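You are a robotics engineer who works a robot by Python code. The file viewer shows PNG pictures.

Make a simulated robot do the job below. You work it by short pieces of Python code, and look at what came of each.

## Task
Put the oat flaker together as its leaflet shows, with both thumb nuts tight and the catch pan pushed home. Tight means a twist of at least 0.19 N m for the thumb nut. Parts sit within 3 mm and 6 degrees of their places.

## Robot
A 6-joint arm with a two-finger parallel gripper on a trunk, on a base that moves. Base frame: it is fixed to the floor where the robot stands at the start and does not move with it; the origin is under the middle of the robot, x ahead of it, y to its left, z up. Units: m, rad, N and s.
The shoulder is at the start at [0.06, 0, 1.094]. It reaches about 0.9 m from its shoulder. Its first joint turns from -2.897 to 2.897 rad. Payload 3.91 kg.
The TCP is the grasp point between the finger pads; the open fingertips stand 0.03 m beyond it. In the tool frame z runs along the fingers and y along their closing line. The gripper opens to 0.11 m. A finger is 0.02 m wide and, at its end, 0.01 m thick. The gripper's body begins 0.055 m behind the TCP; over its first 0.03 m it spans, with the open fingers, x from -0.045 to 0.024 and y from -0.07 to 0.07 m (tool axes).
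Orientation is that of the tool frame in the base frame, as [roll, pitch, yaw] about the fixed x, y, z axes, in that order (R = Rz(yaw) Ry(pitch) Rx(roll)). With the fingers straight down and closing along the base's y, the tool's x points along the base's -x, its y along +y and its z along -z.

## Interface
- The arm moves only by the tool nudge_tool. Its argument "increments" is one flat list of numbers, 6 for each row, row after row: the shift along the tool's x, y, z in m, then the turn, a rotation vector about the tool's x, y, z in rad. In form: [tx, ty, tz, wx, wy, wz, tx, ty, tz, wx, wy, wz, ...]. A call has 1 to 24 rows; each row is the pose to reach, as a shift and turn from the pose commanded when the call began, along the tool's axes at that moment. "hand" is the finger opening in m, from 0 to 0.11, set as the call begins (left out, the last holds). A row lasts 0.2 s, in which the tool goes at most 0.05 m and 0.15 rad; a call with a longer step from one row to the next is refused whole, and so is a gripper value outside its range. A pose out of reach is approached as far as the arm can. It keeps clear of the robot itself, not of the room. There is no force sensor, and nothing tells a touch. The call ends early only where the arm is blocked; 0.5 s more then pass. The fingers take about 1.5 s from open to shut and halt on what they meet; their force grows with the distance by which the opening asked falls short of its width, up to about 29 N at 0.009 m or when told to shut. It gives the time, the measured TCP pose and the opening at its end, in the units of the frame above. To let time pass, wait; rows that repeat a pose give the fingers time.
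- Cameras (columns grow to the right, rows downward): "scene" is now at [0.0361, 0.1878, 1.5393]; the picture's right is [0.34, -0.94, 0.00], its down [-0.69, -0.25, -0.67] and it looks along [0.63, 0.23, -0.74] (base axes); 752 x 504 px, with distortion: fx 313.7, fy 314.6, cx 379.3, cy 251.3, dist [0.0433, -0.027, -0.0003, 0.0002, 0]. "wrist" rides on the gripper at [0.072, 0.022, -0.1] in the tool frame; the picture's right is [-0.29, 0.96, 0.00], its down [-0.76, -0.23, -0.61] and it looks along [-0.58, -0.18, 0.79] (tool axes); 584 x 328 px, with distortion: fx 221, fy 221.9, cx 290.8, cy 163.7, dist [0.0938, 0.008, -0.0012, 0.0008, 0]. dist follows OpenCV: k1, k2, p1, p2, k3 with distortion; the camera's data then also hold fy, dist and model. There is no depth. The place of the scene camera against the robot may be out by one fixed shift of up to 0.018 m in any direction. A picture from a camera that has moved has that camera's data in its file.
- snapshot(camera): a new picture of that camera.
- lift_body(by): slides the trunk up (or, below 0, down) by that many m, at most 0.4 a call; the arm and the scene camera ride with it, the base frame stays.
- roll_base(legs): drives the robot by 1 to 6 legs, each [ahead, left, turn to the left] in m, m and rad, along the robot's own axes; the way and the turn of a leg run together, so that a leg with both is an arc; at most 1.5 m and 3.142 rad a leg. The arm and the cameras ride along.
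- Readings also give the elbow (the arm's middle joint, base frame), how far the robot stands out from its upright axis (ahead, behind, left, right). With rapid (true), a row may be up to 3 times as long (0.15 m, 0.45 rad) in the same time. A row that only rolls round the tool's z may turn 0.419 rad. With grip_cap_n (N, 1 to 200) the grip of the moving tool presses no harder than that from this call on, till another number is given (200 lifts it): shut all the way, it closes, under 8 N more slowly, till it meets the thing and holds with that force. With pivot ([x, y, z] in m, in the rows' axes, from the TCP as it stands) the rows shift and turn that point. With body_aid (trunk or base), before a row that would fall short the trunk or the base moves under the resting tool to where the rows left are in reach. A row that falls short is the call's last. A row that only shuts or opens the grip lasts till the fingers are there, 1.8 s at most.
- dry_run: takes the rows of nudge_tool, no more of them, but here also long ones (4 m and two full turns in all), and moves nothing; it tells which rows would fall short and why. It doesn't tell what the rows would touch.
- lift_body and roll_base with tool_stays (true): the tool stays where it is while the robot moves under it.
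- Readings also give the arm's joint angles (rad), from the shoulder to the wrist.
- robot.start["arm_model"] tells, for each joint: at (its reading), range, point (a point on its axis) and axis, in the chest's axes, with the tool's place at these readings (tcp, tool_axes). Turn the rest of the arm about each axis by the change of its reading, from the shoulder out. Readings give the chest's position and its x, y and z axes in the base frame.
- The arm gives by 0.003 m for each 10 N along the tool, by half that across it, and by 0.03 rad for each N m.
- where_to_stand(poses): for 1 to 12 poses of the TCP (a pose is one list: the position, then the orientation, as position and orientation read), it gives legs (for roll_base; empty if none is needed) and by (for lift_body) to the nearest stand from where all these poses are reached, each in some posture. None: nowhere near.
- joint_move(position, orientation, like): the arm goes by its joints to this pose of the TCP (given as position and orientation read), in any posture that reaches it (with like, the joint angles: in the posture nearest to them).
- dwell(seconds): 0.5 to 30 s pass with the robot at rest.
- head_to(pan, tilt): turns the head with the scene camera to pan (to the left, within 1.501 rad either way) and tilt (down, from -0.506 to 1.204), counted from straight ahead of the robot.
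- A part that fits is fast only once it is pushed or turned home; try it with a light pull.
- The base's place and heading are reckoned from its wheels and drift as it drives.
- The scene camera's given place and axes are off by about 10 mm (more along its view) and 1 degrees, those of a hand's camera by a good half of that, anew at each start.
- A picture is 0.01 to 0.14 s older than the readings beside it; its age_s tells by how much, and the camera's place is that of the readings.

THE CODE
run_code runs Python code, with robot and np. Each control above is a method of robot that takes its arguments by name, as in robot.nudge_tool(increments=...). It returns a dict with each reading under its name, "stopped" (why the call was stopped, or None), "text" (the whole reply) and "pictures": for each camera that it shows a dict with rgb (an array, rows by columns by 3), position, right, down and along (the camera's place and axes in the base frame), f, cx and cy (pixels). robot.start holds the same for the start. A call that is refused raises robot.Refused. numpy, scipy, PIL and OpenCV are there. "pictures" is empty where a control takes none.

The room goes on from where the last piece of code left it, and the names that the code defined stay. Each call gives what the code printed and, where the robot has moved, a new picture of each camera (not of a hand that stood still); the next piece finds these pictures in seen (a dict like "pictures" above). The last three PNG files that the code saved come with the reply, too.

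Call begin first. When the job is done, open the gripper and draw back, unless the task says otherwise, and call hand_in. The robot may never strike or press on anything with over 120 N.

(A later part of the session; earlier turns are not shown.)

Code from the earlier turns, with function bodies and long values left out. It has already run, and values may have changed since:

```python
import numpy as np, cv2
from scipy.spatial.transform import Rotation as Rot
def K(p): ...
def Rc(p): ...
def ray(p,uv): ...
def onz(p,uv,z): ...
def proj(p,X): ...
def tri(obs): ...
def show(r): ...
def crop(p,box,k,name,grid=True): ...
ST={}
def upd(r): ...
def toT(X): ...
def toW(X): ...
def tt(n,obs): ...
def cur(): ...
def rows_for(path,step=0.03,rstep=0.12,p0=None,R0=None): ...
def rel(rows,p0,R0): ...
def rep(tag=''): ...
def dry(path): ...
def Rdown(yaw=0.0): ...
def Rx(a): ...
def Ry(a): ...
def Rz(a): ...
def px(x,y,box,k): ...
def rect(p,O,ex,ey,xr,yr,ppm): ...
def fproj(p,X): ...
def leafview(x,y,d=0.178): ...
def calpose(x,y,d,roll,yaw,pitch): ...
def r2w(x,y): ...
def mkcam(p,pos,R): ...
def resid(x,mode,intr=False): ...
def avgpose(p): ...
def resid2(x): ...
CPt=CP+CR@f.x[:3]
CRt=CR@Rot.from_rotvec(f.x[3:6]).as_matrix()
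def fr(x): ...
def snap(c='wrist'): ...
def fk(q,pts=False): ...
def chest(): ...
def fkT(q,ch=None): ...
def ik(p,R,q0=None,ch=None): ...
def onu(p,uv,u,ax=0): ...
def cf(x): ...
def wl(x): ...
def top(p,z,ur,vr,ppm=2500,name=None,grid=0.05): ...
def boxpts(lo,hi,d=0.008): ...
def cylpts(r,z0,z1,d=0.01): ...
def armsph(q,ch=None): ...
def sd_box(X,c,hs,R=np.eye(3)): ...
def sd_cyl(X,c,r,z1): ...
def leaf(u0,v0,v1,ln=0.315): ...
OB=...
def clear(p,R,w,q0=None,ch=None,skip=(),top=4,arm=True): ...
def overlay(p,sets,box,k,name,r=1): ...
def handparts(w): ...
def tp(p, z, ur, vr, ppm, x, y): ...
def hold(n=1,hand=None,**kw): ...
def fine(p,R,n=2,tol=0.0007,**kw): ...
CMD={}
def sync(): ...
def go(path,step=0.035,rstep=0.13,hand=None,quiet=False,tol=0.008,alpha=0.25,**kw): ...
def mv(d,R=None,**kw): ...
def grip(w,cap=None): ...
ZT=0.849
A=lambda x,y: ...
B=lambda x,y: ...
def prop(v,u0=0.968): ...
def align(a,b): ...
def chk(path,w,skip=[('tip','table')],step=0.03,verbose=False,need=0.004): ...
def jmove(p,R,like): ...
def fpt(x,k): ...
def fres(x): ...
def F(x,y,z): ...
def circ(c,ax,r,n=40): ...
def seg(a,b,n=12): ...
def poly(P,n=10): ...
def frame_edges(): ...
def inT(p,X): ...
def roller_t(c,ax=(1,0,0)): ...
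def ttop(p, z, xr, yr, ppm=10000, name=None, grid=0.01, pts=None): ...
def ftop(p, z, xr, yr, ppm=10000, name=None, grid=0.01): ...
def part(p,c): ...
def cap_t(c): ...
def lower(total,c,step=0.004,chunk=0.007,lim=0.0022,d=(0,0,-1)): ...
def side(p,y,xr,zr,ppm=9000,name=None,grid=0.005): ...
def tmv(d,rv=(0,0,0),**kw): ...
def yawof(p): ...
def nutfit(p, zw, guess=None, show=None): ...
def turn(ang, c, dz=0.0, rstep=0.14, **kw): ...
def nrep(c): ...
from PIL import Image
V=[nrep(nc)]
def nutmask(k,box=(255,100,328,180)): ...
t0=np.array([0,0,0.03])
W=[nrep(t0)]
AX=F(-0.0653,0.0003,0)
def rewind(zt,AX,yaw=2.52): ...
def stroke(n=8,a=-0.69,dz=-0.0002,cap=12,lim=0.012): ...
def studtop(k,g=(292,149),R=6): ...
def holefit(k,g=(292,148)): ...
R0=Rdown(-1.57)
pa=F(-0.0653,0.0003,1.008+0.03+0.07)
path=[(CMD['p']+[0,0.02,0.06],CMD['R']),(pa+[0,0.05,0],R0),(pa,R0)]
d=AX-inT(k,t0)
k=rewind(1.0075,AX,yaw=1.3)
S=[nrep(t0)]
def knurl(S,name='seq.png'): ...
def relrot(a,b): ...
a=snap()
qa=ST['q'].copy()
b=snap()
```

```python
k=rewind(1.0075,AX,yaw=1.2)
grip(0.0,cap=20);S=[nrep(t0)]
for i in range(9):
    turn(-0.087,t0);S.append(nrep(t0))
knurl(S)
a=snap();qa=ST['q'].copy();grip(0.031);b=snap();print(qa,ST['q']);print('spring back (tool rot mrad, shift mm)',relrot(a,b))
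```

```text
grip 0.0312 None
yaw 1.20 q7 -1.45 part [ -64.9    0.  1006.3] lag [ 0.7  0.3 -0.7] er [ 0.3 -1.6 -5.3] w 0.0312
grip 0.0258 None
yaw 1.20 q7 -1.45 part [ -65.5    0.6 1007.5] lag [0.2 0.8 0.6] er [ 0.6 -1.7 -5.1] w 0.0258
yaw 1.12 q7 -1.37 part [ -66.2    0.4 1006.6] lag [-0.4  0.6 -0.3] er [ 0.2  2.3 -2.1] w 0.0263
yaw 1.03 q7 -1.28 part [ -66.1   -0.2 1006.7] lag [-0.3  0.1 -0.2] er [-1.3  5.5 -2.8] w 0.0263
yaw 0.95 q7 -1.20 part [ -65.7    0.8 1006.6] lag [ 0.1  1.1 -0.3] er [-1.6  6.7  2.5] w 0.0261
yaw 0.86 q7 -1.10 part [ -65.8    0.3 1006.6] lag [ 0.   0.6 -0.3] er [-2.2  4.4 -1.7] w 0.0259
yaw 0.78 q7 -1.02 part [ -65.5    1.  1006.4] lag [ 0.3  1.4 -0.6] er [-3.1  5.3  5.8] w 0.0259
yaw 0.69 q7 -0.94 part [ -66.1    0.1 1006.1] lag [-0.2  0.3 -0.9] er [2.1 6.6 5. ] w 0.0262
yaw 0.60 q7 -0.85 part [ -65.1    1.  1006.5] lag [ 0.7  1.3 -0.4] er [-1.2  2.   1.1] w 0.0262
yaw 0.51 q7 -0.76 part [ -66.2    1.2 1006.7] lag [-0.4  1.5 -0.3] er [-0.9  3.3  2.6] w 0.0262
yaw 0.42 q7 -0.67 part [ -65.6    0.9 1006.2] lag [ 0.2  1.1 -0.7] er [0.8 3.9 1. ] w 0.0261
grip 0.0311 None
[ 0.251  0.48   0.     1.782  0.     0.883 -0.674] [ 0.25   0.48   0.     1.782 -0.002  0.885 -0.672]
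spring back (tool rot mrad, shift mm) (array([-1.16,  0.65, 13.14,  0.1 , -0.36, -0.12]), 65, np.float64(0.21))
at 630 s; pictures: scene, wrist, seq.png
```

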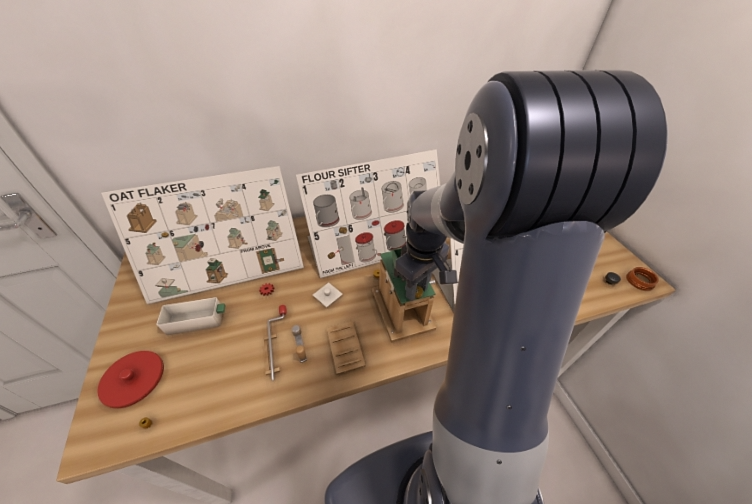

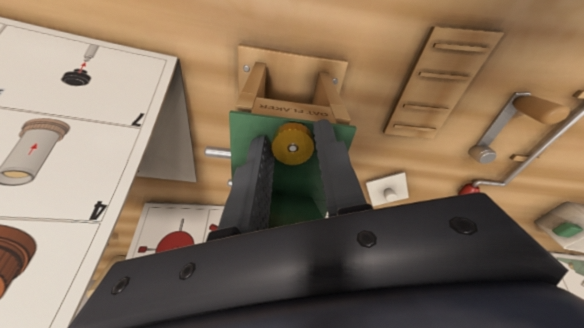

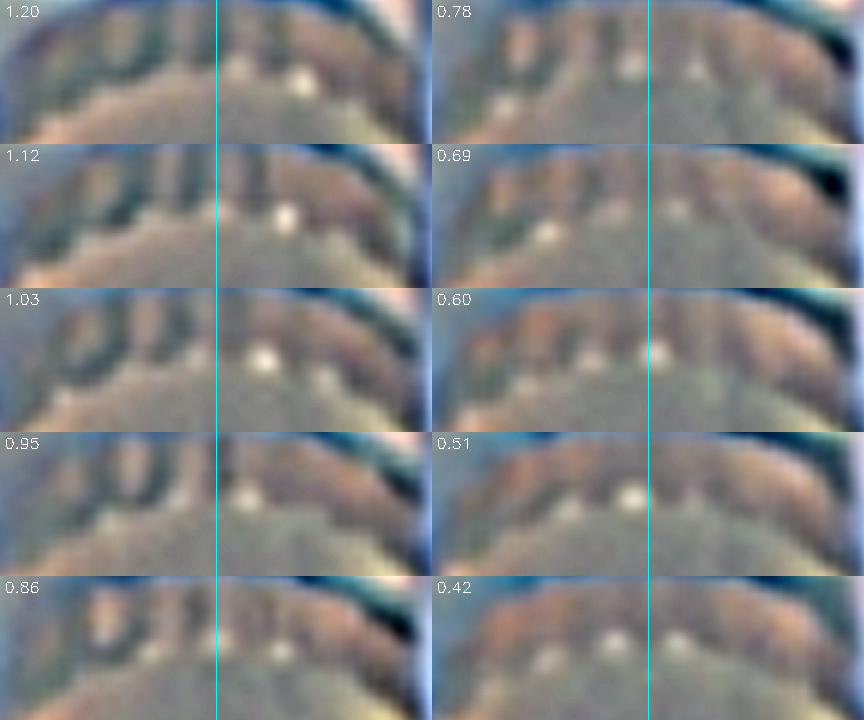

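```python
mv([0,0,0.075],quiet=True,step=0.015)
k=snap();turn(-2.85-yawof(k),t0)
N2=np.array([0.8973,-0.3513,ZT+0.009])
for tilt in (0,0.1,0.15,0.2):
    R=Ry(tilt)@Rdown(-2.85);p=N2-R@np.array([0,0,0.024]);print(tilt,R[:,2].round(2),clear(p,R,0.04,skip=[('tip','table')],top=4))
R2=Ry(0.15)@Rdown(-2.85);p2=N2-R2@np.array([0,0,0.024])
path=[(p2-R2[:,2]*0.23,R2)];chk(path,0.04,need=0.015);go(path,hand=0.04);A1=snap()
path=[(p2-R2[:,2]*0.13,R2)];chk(path,0.04,need=0.015);go(path);A2=snap()
print(fproj(A1,N2),fproj(A2,N2))
ftop(A2,ZT+0.014,(0.09,0.17),(-0.01,0.07),10000,'a.png')
```

```text
0 [ 0.  0. -1.] ([(0.001, 'body', 'frame'), (0.011, 'wrist', 'frame'), (0.017, 'cam', 'sifter'), (0.021, 'body', 'studs')], array([0.12, 1.15, 0.  , 1.08, 0.  , 0.9 , 2.73]), np.float64(0.0))
0.1 [-0.1  0.  -1. ] ([(-0.001, 'cam', 'sifter'), (0.009, 'body', 'frame'), (0.024, 'wrist', 'frame'), (0.026, 'fing', 'table')], array([ 0.12,  1.2 ,  0.  ,  0.97, -0.01,  1.07,  2.74]), np.float64(0.0))
0.15 [-0.15  0.   -0.99] ([(-0.003, 'cam', 'sifter'), (0.012, 'body', 'frame'), (0.025, 'fing', 'table'), (0.027, 'tip', 'sifter')], array([ 0.11,  1.23,  0.  ,  0.91, -0.02,  1.15,  2.75]), np.float64(0.0))
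0.2 [-0.2   0.   -0.98] ([(-0.004, 'cam', 'sifter'), (0.016, 'body', 'frame'), (0.024, 'fing', 'table'), (0.027, 'tip', 'sifter')], array([ 0.11,  1.27,  0.  ,  0.84, -0.02,  1.23,  2.75]), np.float64(0.0))
worst ([(0.018, 'tip', 'hopper'), (0.042, 'fing', 'hopper')], array([ 0.789, -0.369,  1.111]), array([ 0.18,  0.57,  0.  ,  1.37, -0.01,  1.25,  2.67])) end q [ 0.11  1.04  0.    0.56 -0.02  1.69  2.74]
e(mm)[ 1.1 -1.   1.4] er(mrad)[ 3  3 -4] t 638.6 p [ 0.9364 -0.3523  1.1105] z [-0.153  0.004 -0.988] y [ 0.28  -0.959 -0.047] w 0.0402 q [ 0.11  1.05  0.    0.54 -0.01  1.7   2.75] 
worst ([(0.038, 'cam', 'sifter'), (0.054, 'tip', 'frame')], array([ 0.92 , -0.351,  1.01 ]), array([ 0.11,  1.08,  0.  ,  0.79, -0.02,  1.42,  2.75])) end q [ 0.11  1.08  0.    0.79 -0.02  1.42  2.75]
e(mm)[ 1.   0.4 -0.3] er(mrad)[ 3  3 -4] t 639.6 p [ 0.9213 -0.3509  1.01  ] z [-0.153  0.004 -0.988] y [ 0.28  -0.959 -0.047] w 0.0402 q [ 0.11  1.08  0.    0.78 -0.01  1.42  2.75] 
[[290.4998  58.5385]] [[292.0419  81.6261]]
at 640 s; pictures: scene, wrist, a.png
```

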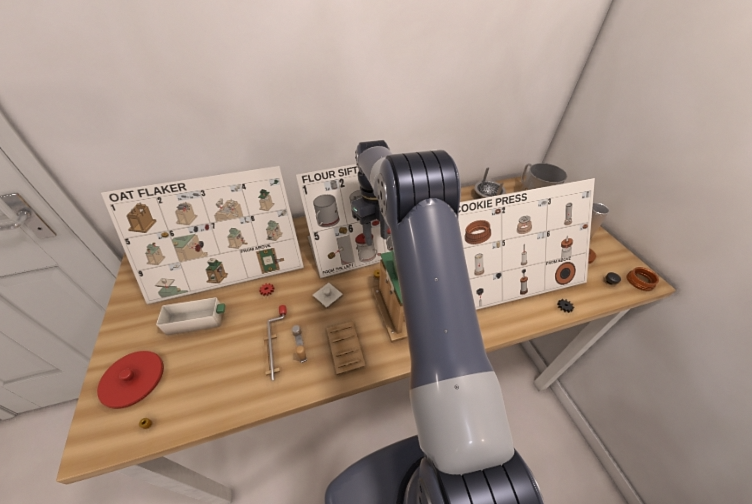

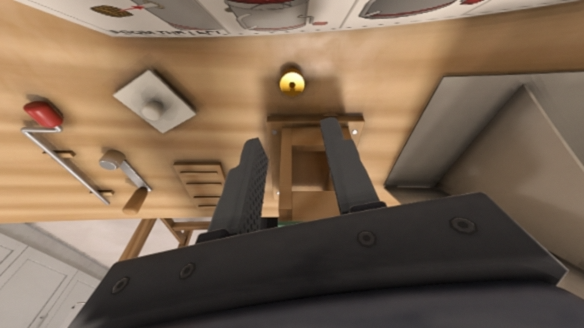

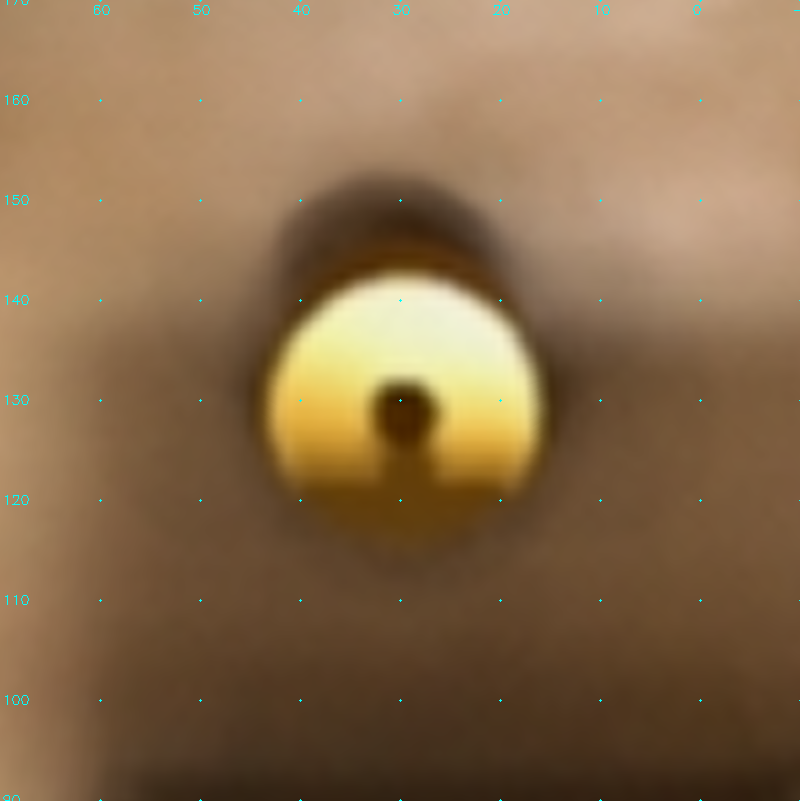

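```python
N2=F(0.1287,0.0295,ZT+0.0095);print(N2)
res=[]
for yaw in np.arange(-3.1,3.2,0.2):
    for pit in np.arange(-0.7,0.71,0.1):
        R=Rdown(yaw)@Ry(pit);p=N2-R@np.array([0,0,0.025])
        c=min(clear(p-R[:,2]*s,R,0.038,skip=[('tip','table'),('fing','table')],top=1,arm=False)[0][0] for s in (0,0.03))
        res.append((c,round(yaw,2),round(pit,2),R[:,2].round(2)))
res.sort(key=lambda r:-r[0][0])
for r in res[:25]:print(r)
print([r for r in res if abs(r[2])<0.35][:6])
```

```text
[ 0.8965 -0.351   0.8585]
((0.01, 'body', 'frame'), np.float64(1.7), np.float64(0.7), array([ 0.08, -0.64, -0.76]))
((0.009, 'body', 'sifter'), np.float64(1.5), np.float64(0.6), array([-0.04, -0.56, -0.83]))
((0.008, 'body', 'frame'), np.float64(-0.5), np.float64(0.1), array([-0.09,  0.05, -1.  ]))
((0.008, 'body', 'sifter'), np.float64(-0.5), np.float64(0.2), array([-0.17,  0.1 , -0.98]))
((0.008, 'cam', 'frame'), np.float64(-0.3), np.float64(0.2), array([-0.19,  0.06, -0.98]))
((0.007, 'cam', 'sifter'), np.float64(-1.7), np.float64(-0.7), array([-0.08, -0.64, -0.76]))
((0.006, 'body', 'sifter'), np.float64(-0.7), np.float64(0.2), array([-0.15,  0.13, -0.98]))
((0.005, 'body', 'frame'), np.float64(-3.1), np.float64(-0.0), array([-0., -0., -1.]))
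((0.005, 'body', 'sifter'), np.float64(-0.3), np.float64(0.3), array([-0.28,  0.09, -0.96]))
((0.005, 'body', 'frame'), np.float64(1.5), np.float64(0.5), array([-0.03, -0.48, -0.88]))
((0.004, 'body', 'sifter'), np.float64(1.5), np.float64(0.7), array([-0.05, -0.64, -0.76]))
((0.004, 'body', 'frame'), np.float64(3.1), np.float64(-0.0), array([-0.,  0., -1.]))
((0.003, 'cam', 'frame'), np.float64(-0.3), np.float64(-0.0), array([ 0., -0., -1.]))
((0.003, 'body', 'sifter'), np.float64(-0.1), np.float64(0.4), array([-0.39,  0.04, -0.92]))
((0.003, 'body', 'sifter'), np.float64(0.1), np.float64(0.4), array([-0.39, -0.04, -0.92]))
((0.003, 'cam', 'frame'), np.float64(1.3), np.float64(0.4), array([-0.1 , -0.38, -0.92]))
((0.002, 'cam', 'sifter'), np.float64(-2.7), np.float64(-0.1), array([-0.09, -0.04, -1.  ]))
((0.002, 'cam', 'frame'), np.float64(-0.3), np.float64(0.1), array([-0.1 ,  0.03, -1.  ]))
((0.002, 'body', 'frame'), np.float64(1.7), np.float64(0.6), array([ 0.07, -0.56, -0.83]))
((0.001, 'body', 'frame'), np.float64(-2.9), np.float64(-0.0), array([-0., -0., -1.]))
((0.001, 'body', 'frame'), np.float64(-1.7), np.float64(-0.6), array([-0.07, -0.56, -0.83]))
((0.001, 'body', 'frame'), np.float64(-0.5), np.float64(-0.0), array([ 0., -0., -1.]))
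((0.001, 'cam', 'frame'), np.float64(-0.1), np.float64(0.3), array([-0.29,  0.03, -0.96]))
((0.001, 'body', 'sifter'), np.float64(1.3), np.float64(0.5), array([-0.13, -0.46, -0.88]))
((0.001, 'body', 'frame'), np.float64(2.1), np.float64(-0.5), array([-0.24,  0.41, -0.88]))
[((0.008, 'body', 'frame'), np.float64(-0.5), np.float64(0.1), array([-0.09,  0.05, -1.  ])), ((0.008, 'body', 'sifter'), np.float64(-0.5), np.float64(0.2), array([-0.17,  0.1 , -0.98])), ((0.008, 'cam', 'frame'), np.float64(-0.3), np.float64(0.2), array([-0.19,  0.06, -0.98])), ((0.006, 'body', 'sifter'), np.float64(-0.7), np.float64(0.2), array([-0.15,  0.13, -0.98])), ((0.005, 'body', 'frame'), np.float64(-3.1), np.float64(-0.0), array([-0., -0., -1.])), ((0.005, 'body', 'sifter'), np.float64(-0.3), np.float64(0.3), array([-0.28,  0.09, -0.96]))]
at 640 s; pictures: none, as the robot has not moved
```

```python
res=[]
for yaw in np.arange(-0.7,-0.2,0.05):
    for pit in np.arange(0.05,0.31,0.025):
      for ox in (-0.003,0,0.003):
        R=Rdown(yaw)@Ry(pit);p=N2-R@np.array([ox,0,0.024])
        c=clear(p,R,0.036,skip=[('tip','table'),('fing','table')],top=3,arm=False)[0]
        res.append((c,round(yaw,2),round(pit,3),ox))
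res.sort(key=lambda r:-r[0][0][0])
for r in res[:8]:print(r)
# leaflet check
for k in (A1,A2):
    overlay(k,[poly([np.array([0.944,v,ZT]) for v in (-0.6,-0.18)])],(0,0,584,328),2,'a%d.png'%(k is A2))
```

```text
([(0.012, 'body', 'frame'), (0.012, 'body', 'sifter'), (0.012, 'cam', 'frame')], np.float64(-0.5), np.float64(0.125), 0.003)
([(0.012, 'cam', 'frame'), (0.013, 'body', 'sifter'), (0.017, 'body', 'frame')], np.float64(-0.4), np.float64(0.2), -0.003)
([(0.011, 'body', 'frame'), (0.012, 'body', 'sifter'), (0.013, 'cam', 'frame')], np.float64(-0.5), np.float64(0.15), 0)
([(0.011, 'body', 'frame'), (0.012, 'body', 'sifter'), (0.013, 'cam', 'frame')], np.float64(-0.5), np.float64(0.175), -0.003)
([(0.011, 'cam', 'frame'), (0.013, 'body', 'frame'), (0.014, 'body', 'sifter')], np.float64(-0.45), np.float64(0.175), -0.003)
([(0.011, 'body', 'sifter'), (0.012, 'cam', 'frame'), (0.015, 'body', 'frame')], np.float64(-0.45), np.float64(0.175), 0)
([(0.011, 'body', 'sifter'), (0.013, 'cam', 'frame'), (0.015, 'body', 'frame')], np.float64(-0.45), np.float64(0.2), -0.003)
([(0.011, 'cam', 'frame'), (0.012, 'body', 'sifter'), (0.018, 'body', 'frame')], np.float64(-0.4), np.float64(0.175), 0)
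at 640 s; pictures: a0.png, a1.png
```

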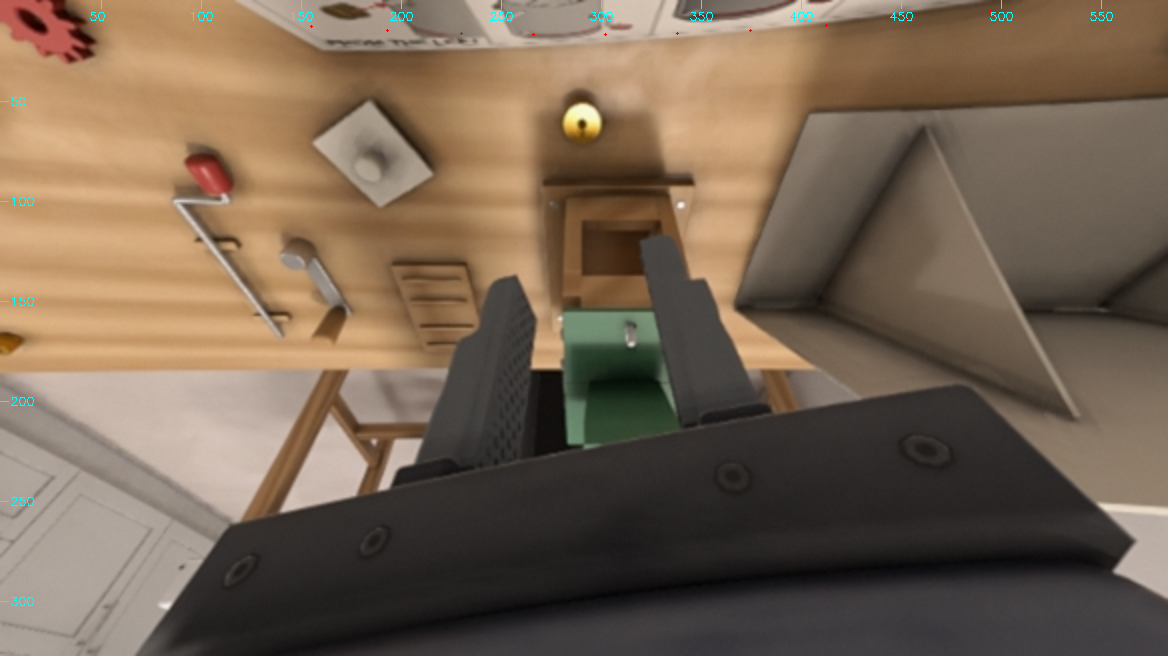

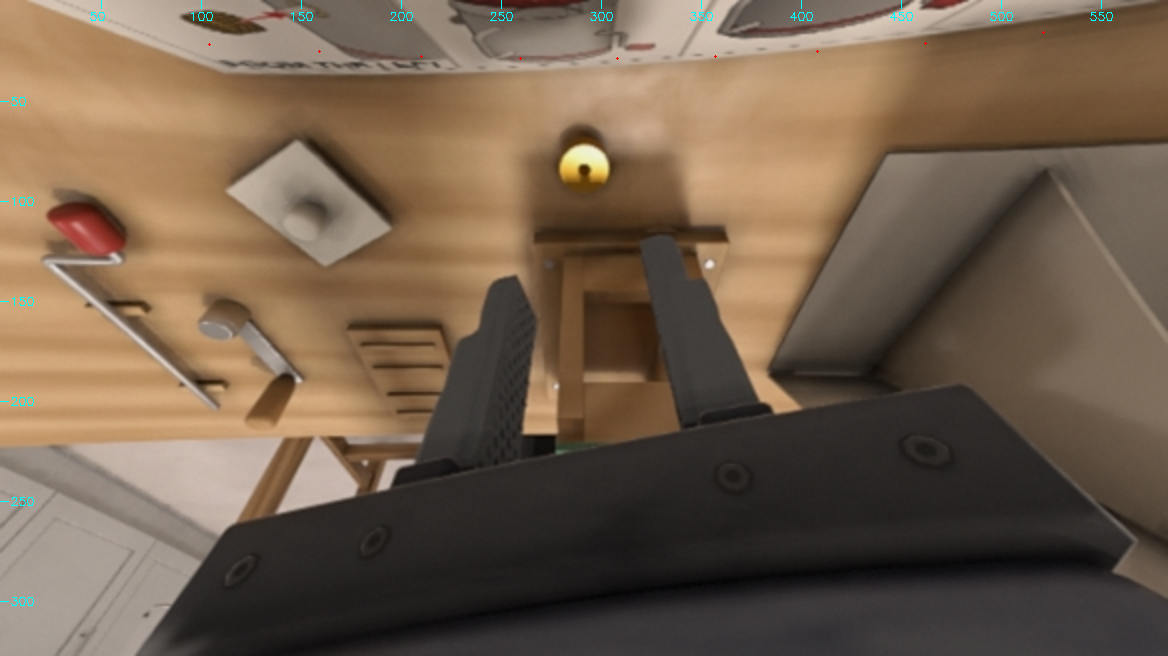

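```python
for k,uvs in ((A2,[(110,35),(200,37),(300,33),(400,24),(500,12)]),(A1,[(160,25),(250,24),(350,16),(430,6)])):
    print([onz(k,uv,ZT).round(4).tolist() for uv in uvs])
sift=cv2.SIFT_create(contrastThreshold=0.01)
def feats(k):
    g=cv2.resize(cv2.cvtColor(k['rgb'],cv2.COLOR_RGB2GRAY),None,fx=2,fy=2,interpolation=cv2.INTER_CUBIC)
    kp,d=sift.detectAndCompute(g,None);return np.array([(np.array(p.pt)+.5)/2-.5 for p in kp]),d
def matchtri(a,b):
    pa_,da=feats(a);pb_,db=feats(b);out=[]
    for m,n in cv2.BFMatcher().knnMatch(da,db,k=2):
        if m.distance<0.8*n.distance:
            X,r=tri([(a,pa_[m.queryIdx]),(b,pb_[m.trainIdx])])
            if np.abs(r).max()<1.5: out.append(X)
    return np.array(out).reshape(-1,3)
P=np.vstack([matchtri(a,b) for a,b in ((V[0],V[2]),(W[1],W[3]),(V[0],W[1]),(V[2],W[3]))])
P=P[(P[:,0]>0.9)&(P[:,0]<1.15)&(P[:,2]>0.86)&(P[:,1]>-0.6)&(P[:,1]<-0.18)]
print(np.c_[P,P[:,0]-(P[:,2]-ZT)*np.tan(np.radians(30))].round(4))
```

```text
[[0.9336, -0.178, 0.849], [0.936, -0.261, 0.849], [0.9407, -0.359, 0.849], [0.9452, -0.4523, 0.849], [0.9484, -0.5338, 0.849]]
[[0.9314, -0.1796, 0.849], [0.9362, -0.2975, 0.849], [0.9436, -0.4287, 0.849], [0.949, -0.5246, 0.849]]
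[[ 0.9669 -0.471   0.8933  0.9413]
 [ 0.9424 -0.4085  0.8687  0.931 ]]
at 640 s; pictures: none, as the robot has not moved
```

```python
def leaf2(u0,vc,half,yaw,ln=0.315):
    R=Rz(yaw)@Ry(np.radians(30));c=np.array([u0,vc,ZT])+R[:,2]*ln/2
    return lambda X:sd_box(X,c,np.array([0.003,half,ln/2]),R)
OB['sifter']=leaf2(0.9445,-0.39,0.212,0.044)
OB['lid']=lambda X:sd_box(X,np.array([0.872,-0.193,ZT+0.012]),np.array([0.045,0.045,0.014]),np.eye(3))
res=[]
for yaw in np.r_[np.arange(1.5,2.3,0.1),np.arange(-0.7,-0.2,0.1)]:
    for pit in np.arange(0.1,1.01,0.05):
        R=Rdown(yaw)@Ry(pit);p=N2-R@np.array([0,0,0.024])
        c=clear(p,R,0.036,skip=[('tip','table'),('fing','table')],top=3,arm=False)[0]
        res.append((c,round(yaw,2),round(pit,3)))
res.sort(key=lambda r:-r[0][0][0])
for r in res[:12]:
    R=Rdown(r[1])@Ry(r[2]);print(r,ik(N2-R[:,2]*0.024,R,np.array([0.1,1,0,1,0,1,-r[1]]),None))
```

```text
([(0.01, 'body', 'sifter'), (0.011, 'body', 'frame'), (0.013, 'cam', 'frame')], np.float64(-0.5), np.float64(0.15)) (array([0.1393, 1.2248, 0.    , 0.9225, 0.0585, 1.1346, 0.3327]), np.float64(1.5572660377385808e-11))
([(0.009, 'body', 'sifter'), (0.011, 'body', 'frame'), (0.011, 'cam', 'frame')], np.float64(1.6), np.float64(0.65)) (array([-0.1281,  1.2372,  0.    ,  1.0718, -0.7638,  1.0567, -1.006 ]), np.float64(4.426053491797258e-13))
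([(0.009, 'body', 'frame'), (0.01, 'cam', 'frame'), (0.015, 'body', 'sifter')], np.float64(1.7), np.float64(0.7)) (array([-0.1457,  1.2267,  0.    ,  1.1303, -0.8662,  1.0076, -0.9879]), np.float64(2.6670853980294743e-12))
([(0.009, 'cam', 'frame'), (0.013, 'body', 'frame'), (0.013, 'body', 'sifter')], np.float64(1.7), np.float64(0.75)) (array([-0.1613,  1.2437,  0.    ,  1.1221, -0.9117,  1.0389, -0.9466]), np.float64(4.326100644314449e-11))
([(0.009, 'cam', 'frame'), (0.01, 'body', 'sifter'), (0.016, 'fing', 'frame')], np.float64(1.7), np.float64(0.8)) (array([-0.1762,  1.262 ,  0.    ,  1.1125, -0.9545,  1.0721, -0.9088]), np.float64(4.847937040733532e-10))
([(0.009, 'cam', 'frame'), (0.013, 'body', 'lid'), (0.013, 'fing', 'frame')], np.float64(1.8), np.float64(0.85)) (array([-0.1906,  1.2523,  0.    ,  1.1795, -1.0731,  1.0245, -0.8655]), np.float64(4.092570708794704e-09))
([(0.008, 'body', 'sifter'), (0.014, 'cam', 'frame'), (0.015, 'body', 'lid')], np.float64(1.7), np.float64(0.85)) (array([-0.1903,  1.2816,  0.    ,  1.1014, -0.9947,  1.1068, -0.8744]), np.float64(4.004359493009767e-09))
([(0.008, 'body', 'lid'), (0.013, 'fing', 'frame'), (0.014, 'body', 'sifter')], np.float64(1.8), np.float64(0.9)) (array([-0.2044,  1.2721,  0.    ,  1.1705, -1.114 ,  1.0606, -0.8277]), np.float64(2.991334056749664e-08))
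([(0.008, 'body', 'frame'), (0.012, 'cam', 'frame'), (0.014, 'body', 'sifter')], np.float64(-0.5), np.float64(0.1)) (array([0.1325, 1.197 , 0.    , 0.9799, 0.0414, 1.0577, 0.3459]), np.float64(3.3429775848015705e-13))
([(0.008, 'cam', 'frame'), (0.012, 'body', 'sifter'), (0.016, 'body', 'frame')], np.float64(-0.4), np.float64(0.15)) (array([0.1339, 1.2274, 0.    , 0.9168, 0.0435, 1.1418, 0.2456]), np.float64(1.7128751421565225e-11))
([(0.008, 'body', 'sifter'), (0.013, 'cam', 'frame'), (0.02, 'body', 'frame')], np.float64(-0.4), np.float64(0.2)) (array([0.1388, 1.2584, 0.    , 0.8544, 0.0549, 1.2219, 0.2379]), np.float64(6.484013013478531e-10))
([(0.008, 'cam', 'frame'), (0.011, 'body', 'sifter'), (0.025, 'body', 'frame')], np.float64(-0.3), np.float64(0.2)) (array([0.1315, 1.261 , 0.    , 0.8488, 0.0357, 1.2285, 0.1537]), np.float64(6.567622057586259e-10))
at 640 s; pictures: none, as the robot has not moved
```

```python
RN=Rdown(-0.5)@Ry(0.15);pN=N2-RN@np.array([0,0,0.024])
hi=np.array([0.915,-0.35,1.11])
path=[(hi,CMD['R']),(hi,Rdown(-1.7)@Ry(0.05)),(hi,RN),(pN-RN[:,2]*0.10,RN),(pN-RN[:,2]*0.05,RN)]
chk(path,0.036,need=0.008);go(path[:3],hand=0.036);go(path[3:],step=0.02)
k=snap();B1=k;print(fproj(k,N2));ftop(k,ZT+0.014,(0.10,0.16),(0.0,0.06),10000,'a.png')
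ps=snap('scene');crop(ps,(330,190,450,330),8,'sc.png')
```

```text
worst ([(0.018, 'body', 'frame'), (0.029, 'body', 'sifter')], array([ 0.906, -0.356,  0.932]), array([0.14, 1.15, 0.  , 0.9 , 0.06, 1.23, 0.33])) end q [0.14 1.15 0.   0.9  0.06 1.23 0.33]
e(mm)[ 1.2  0.5 -1.6] er(mrad)[ 0 -1  5] t 644.4 p [ 0.9162 -0.3495  1.1084] z [-0.13   0.071 -0.989] y [0.475 0.88  0.001] w 0.036 q [0.13 0.96 0.   0.71 0.05 1.61 0.36] 
e(mm)[ 0.2 -0.2 -1.9] er(mrad)[-1 -2  2] t 647.2 p [ 0.9064 -0.3566  0.9298] z [-0.13   0.07  -0.989] y [ 0.478  0.878 -0.   ] w 0.036 q [0.14 1.16 0.   0.9  0.06 1.23 0.33] 
[[291.5874 111.3677]]
at 647 s; pictures: scene, wrist, a.png, sc.png
```

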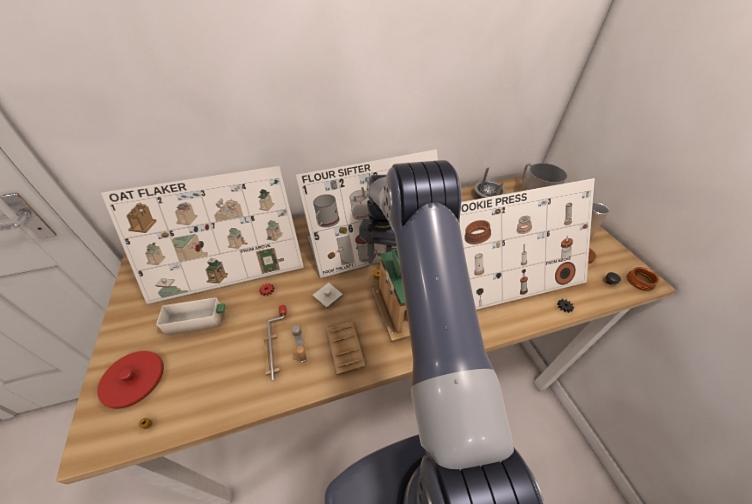

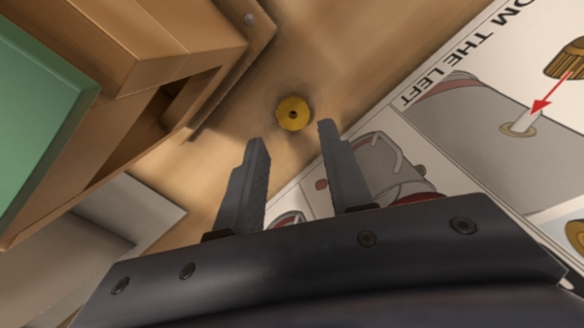

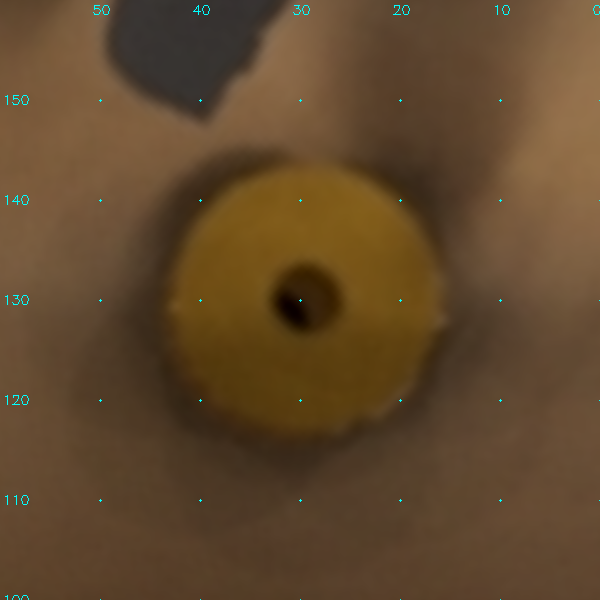

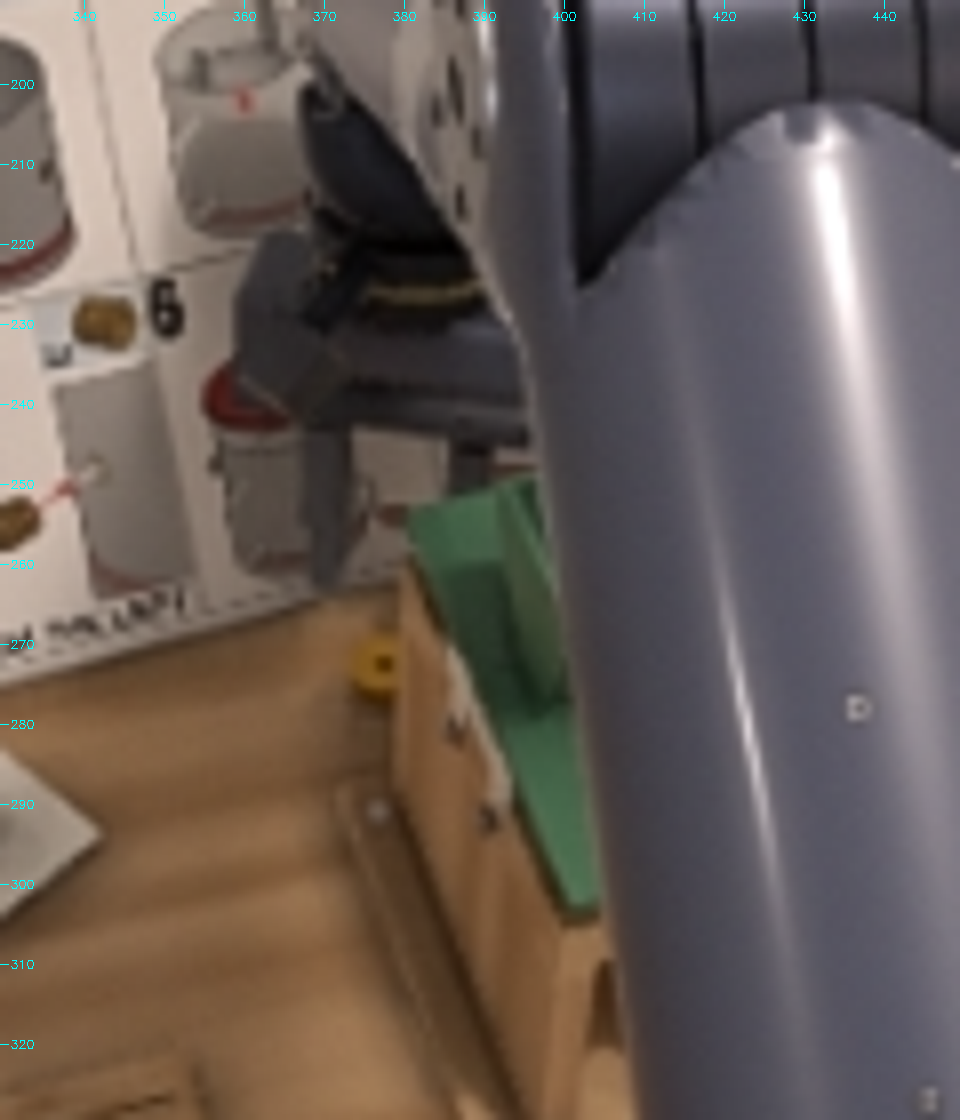

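```python
N2=F(0.1294,0.0294,0.8600);gp=np.array([0,0,0.0235])
k=snap();d=(N2-RN[:,2]*0.022)-inT(k,gp);mv(d,step=0.01);k=snap()
print(fproj(k,N2+[0,0,0.0045]),holefit(k,(292,int(fproj(k,N2+[0,0,0.0045])[0,1])))[0])
d=N2-inT(k,gp);mv(d,step=0.007);k=snap();print(inT(k,gp)-N2)
print(fproj(k,N2+[0,0,0.0045]),holefit(k,(292,int(fproj(k,N2+[0,0,0.0045])[0,1])))[0]);B2=k
crop(k,(245,100,340,190),8,'a.png')
```

```text
e(mm)[-0.3  0.3 -0.4] er(mrad)[0 1 1] t 648.2 p [ 0.9025 -0.3537  0.9056] z [-0.131  0.071 -0.989] y [ 0.478  0.878 -0.   ] w 0.036 q [0.14 1.19 0.   0.92 0.06 1.18 0.33] 
[[291.9343 131.4792]] [293.2144 128.6863]
e(mm)[-0.1 -0.7  1.4] er(mrad)[0 1 1] t 649.5 p [ 0.9007 -0.3537  0.8845] z [-0.131  0.071 -0.989] y [ 0.478  0.878 -0.   ] w 0.036 q [0.14 1.22 0.   0.92 0.06 1.14 0.33] 
[ 0.001  -0.0008  0.0012]
[[291.6667 145.3968]] [292.1286 142.0008]
at 649 s; pictures: scene, wrist, a.png
```

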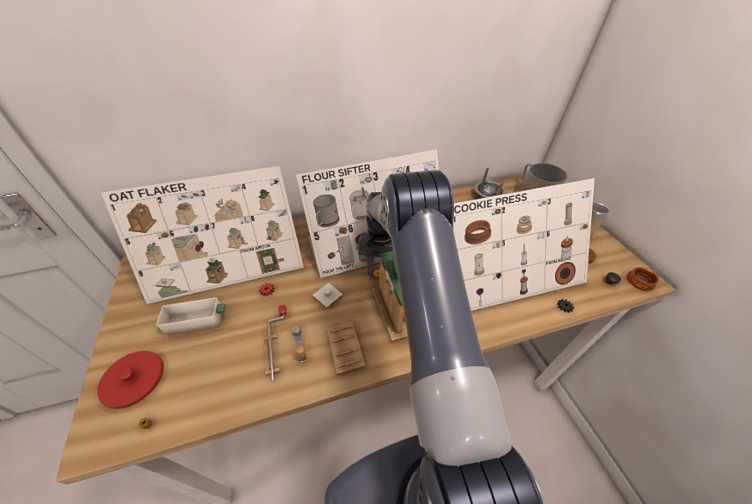

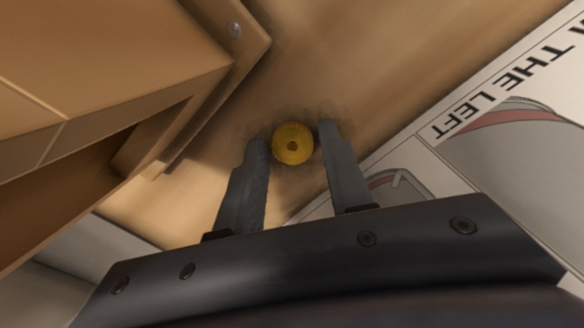

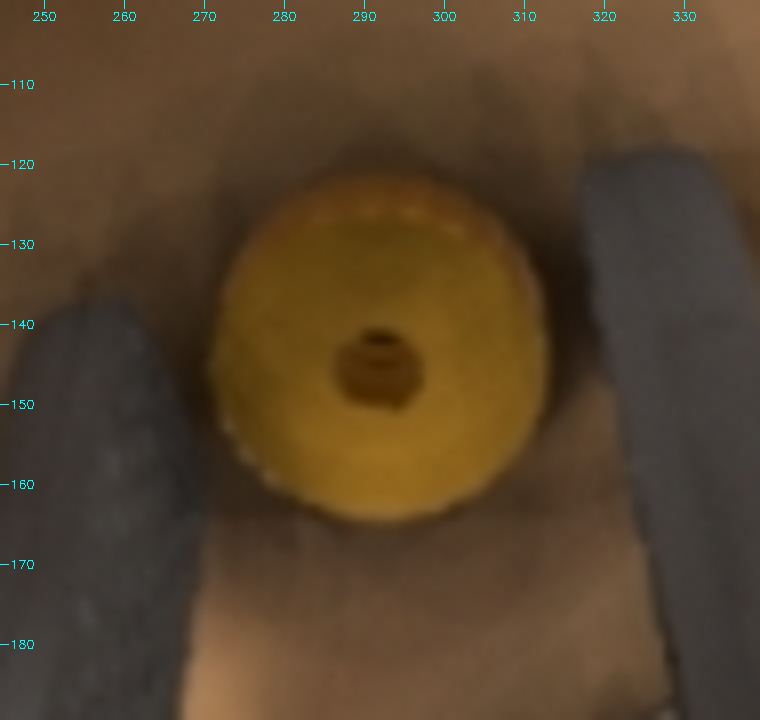

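```python
mv([-0.0005,0.0003,-0.001],quiet=True);grip(0.0,cap=20);k=snap();B3=k;crop(k,(255,105,330,180),9,'a.png')
print('top in tool',k['tR'].T@(N2+[0,0,0.0045]-k['tp']),'axis',k['tR'].T@[0,0,-1])
tmv([0,0,-0.03],step=0.01);tmv([0,0,-0.09],step=0.025);go((hi+[0,0,0.005],RN),step=0.03,alpha=0);k=snap();B4=k;crop(k,(255,105,330,180),9,'b.png')
```

```text
grip 0.0257 None
top in tool [ 0.0007 -0.0001  0.0183] axis [-0.1502  0.002   0.9886]
e(mm)[-0.9  0.2  0.9] er(mrad)[-3  2  0] t 652.6 p [ 0.9033 -0.3546  0.9126] z [-0.133  0.069 -0.989] y [ 0.479  0.878 -0.004] w 0.0257 q [0.14 1.18 0.   0.91 0.06 1.19 0.34] 
e(mm)[-0.1  1.1 -0.8] er(mrad)[-3  2  0] t 653.8 p [ 0.9159 -0.3601  0.9999] z [-0.133  0.069 -0.989] y [ 0.479  0.878 -0.004] w 0.0257 q [0.15 1.08 0.   0.82 0.05 1.38 0.34] 
e(mm)[ 0.3 -0.3  0.7] er(mrad)[-3  2  0] t 655.1 p [ 0.9153 -0.3503  1.1157] z [-0.133  0.069 -0.989] y [ 0.479  0.878 -0.004] w 0.0257 q [0.13 0.96 0.   0.7  0.05 1.62 0.37]
at 655 s; pictures: scene, wrist, a.png, b.png
```

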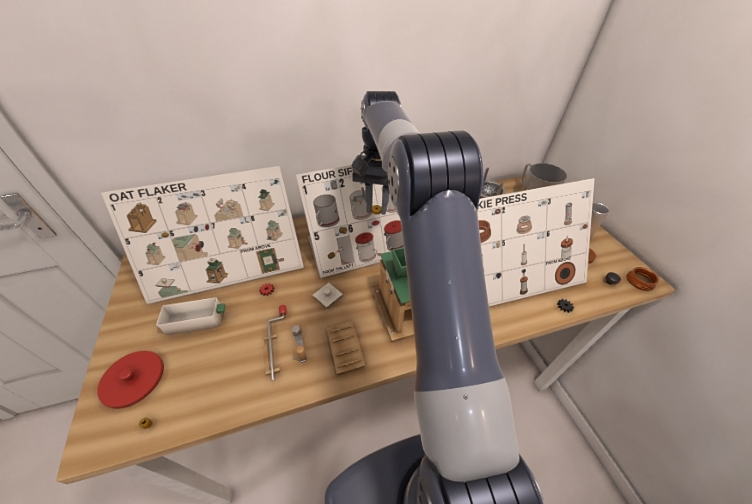

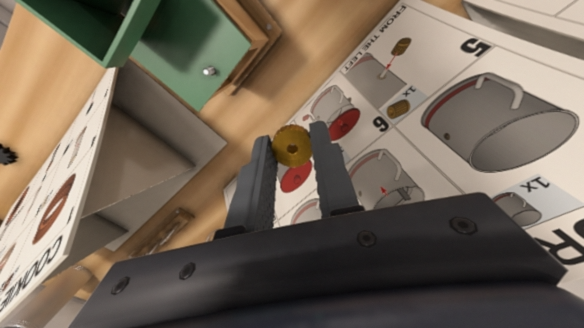

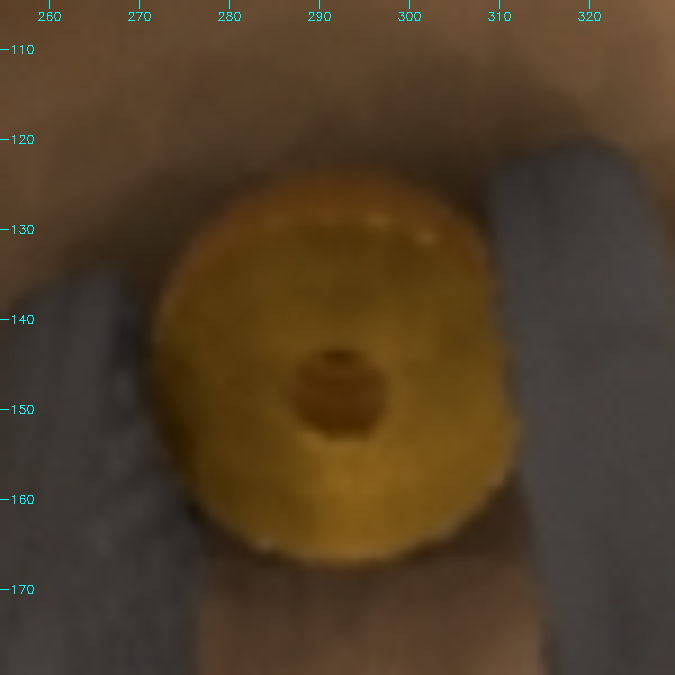

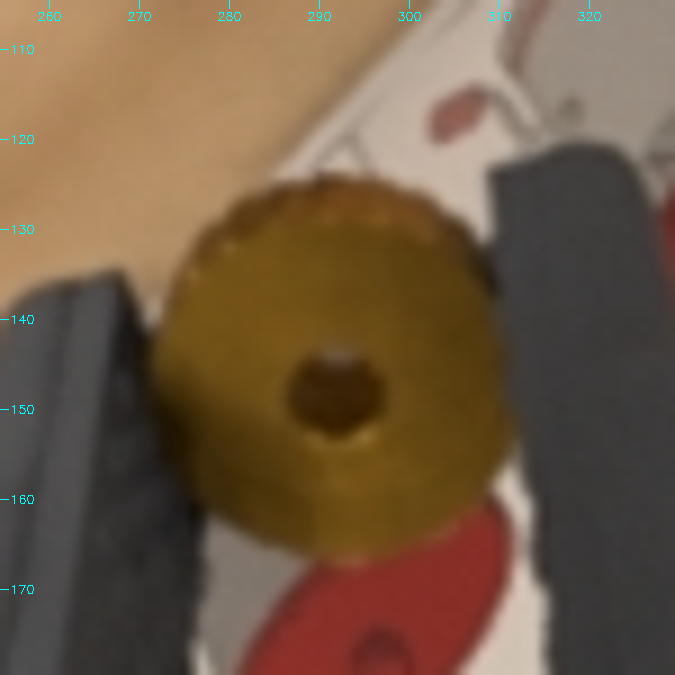

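```python
ax2=np.array([-0.1502,0.0,0.9886]);top2=np.array([0.0005,0,0.0183]);nc2=top2+0.014*ax2
def Rn(y): return Rdown(y)@Ry(0.1508)
print(Rn(0.3)@ax2)
AX2=F(0.0648,0.0004,0)
def pose2(y,z): return (np.array([AX2[0],AX2[1],z])-Rn(y)@nc2,Rn(y))
path=[pose2(-1.57,1.085),pose2(-1.57,1.05)];chk(path,0.026,need=0.005);go(path,step=0.02,alpha=0);U=[nrep(nc2)]
mv([0,0,0.03],quiet=True);turn(3.14,nc2);mv([0,0,-0.03],quiet=True,step=0.015);U.append(nrep(nc2))
for i,k in enumerate(U):
    print(fproj(k,AX2+[0,0,1.0176]).round(1),fproj(k,AX2+[0,0,1.003]).round(1))
    crop(k,(262,100,322,172),10,'v%d.png'%i)
```

```text
[-0.     -0.     -0.9999]
worst ([(0.012, 'tip', 'hopper'), (0.014, 'fing', 'hopper')], array([ 0.833, -0.383,  1.082]), array([0.25, 0.71, 0.  , 1.25, 0.16, 1.23, 1.26])) end q [0.25 0.71 0.   1.25 0.16 1.23 1.26]
e(mm)[-1.3  0.1  1.3] er(mrad)[-3 -1 -2] t 657.8 p [ 0.8312 -0.3829  1.0833] z [ 0.001  0.147 -0.989] y [ 1.    -0.001  0.001] w 0.0257 q [0.25 0.7  0.   1.25 0.15 1.23 1.26] 
yaw -1.57 q7 1.26 part [  64.9    0.4 1050.8] lag [0.1 0.1 0.8] er [-2.8 -1.9 -2.8] w 0.0257
yaw 1.57 q7 -1.62 part [  65.5    0.8 1051.4] lag [0.7 0.5 1.4] er [-5.5  0.8  1.4] w 0.0257
[[293.8 123.8]] [[294.2 118.2]]
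[[294.8 123.2]] [[295.2 117.7]]
at 665 s; pictures: scene, wrist, v0.png, v1.png
```

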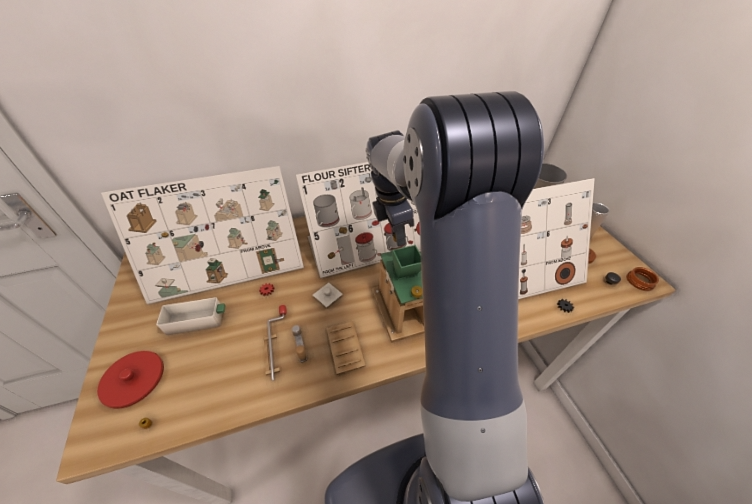

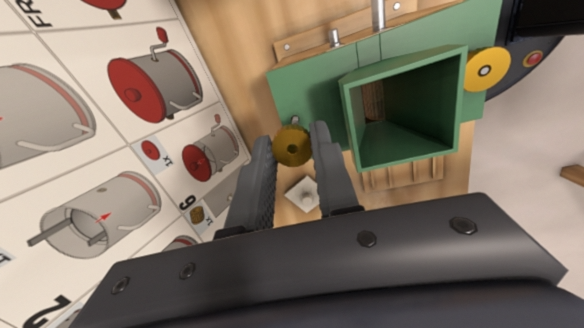

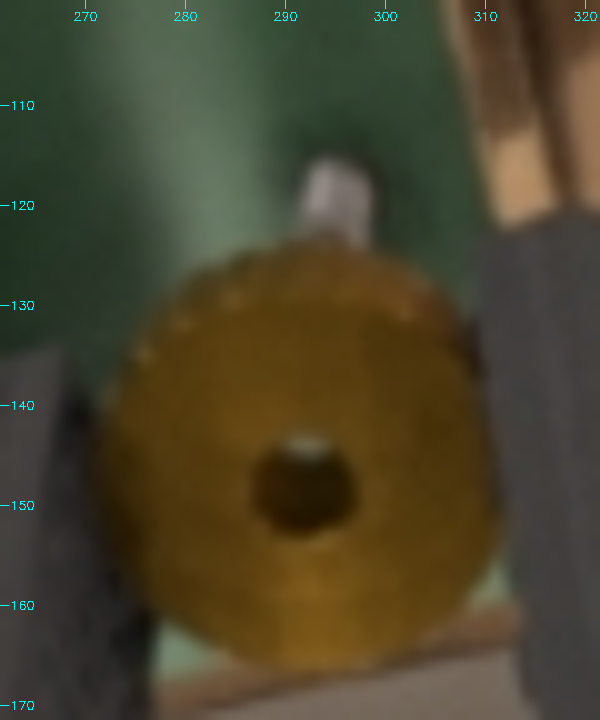

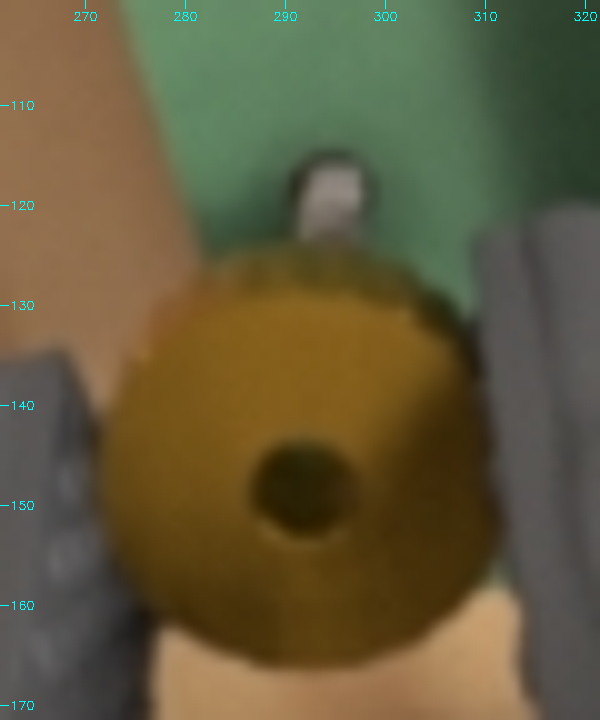

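```python
AX2=F(0.0653,0.0007,0)
def fix(c,tgt,n=1):
    ks=[snap() for _ in range(n)];d=np.array(tgt)-np.mean([inT(k,c) for k in ks],0);return d
mv([0,0,-0.02],quiet=True,step=0.01);d=fix(nc2,AX2+[0,0,1.022]);mv(d,quiet=True,step=0.005);k=nrep(nc2)
d=fix(nc2,AX2+[0,0,1.020]);mv(d*[0.6,0.6,1],quiet=True,step=0.005);k=nrep(nc2);l0=k['lag'][2]
k=lower(0.015,nc2,step=0.0015,chunk=0.0025,lim=l0+0.0016)
crop(k,(255,105,330,180),9,'a.png')
```

```text
yaw 1.57 q7 -1.61 part [  66.     0.4 1023.2] lag [0.4 0.  1. ] er [-4.9  1.1  1.4] w 0.0257
yaw 1.57 q7 -1.61 part [  65.6    1.5 1020. ] lag [0.5 0.9 1. ] er [-5.1  1.8  1.2] w 0.0257
done 2.5 part [  64.2    0.1 1017.5] lag [-0.9 -0.4  0.9] er [-6.  1.  2.]
done 5.0 part [  65.4    0.5 1014.3] lag [ 0.2 -0.1  0.2] er [-6. -1.  2.]
done 7.5 part [  65.4   -0.4 1012.3] lag [ 0.2 -1.   0.8] er [-6. -1.  2.]
done 10.0 part [  65.6    0.7 1009.8] lag [0.5 0.1 0.7] er [-6. -1.  2.]
done 12.5 part [  65.1    0.2 1007.6] lag [ 0.  -0.3  1. ] er [-6.  1.  2.]
done 15.0 part [  65.1    0.3 1007.5] lag [ 0.  -0.3  3.5] er [-6.  1.  2.]
held up
at 671 s; pictures: scene, wrist, a.png
```

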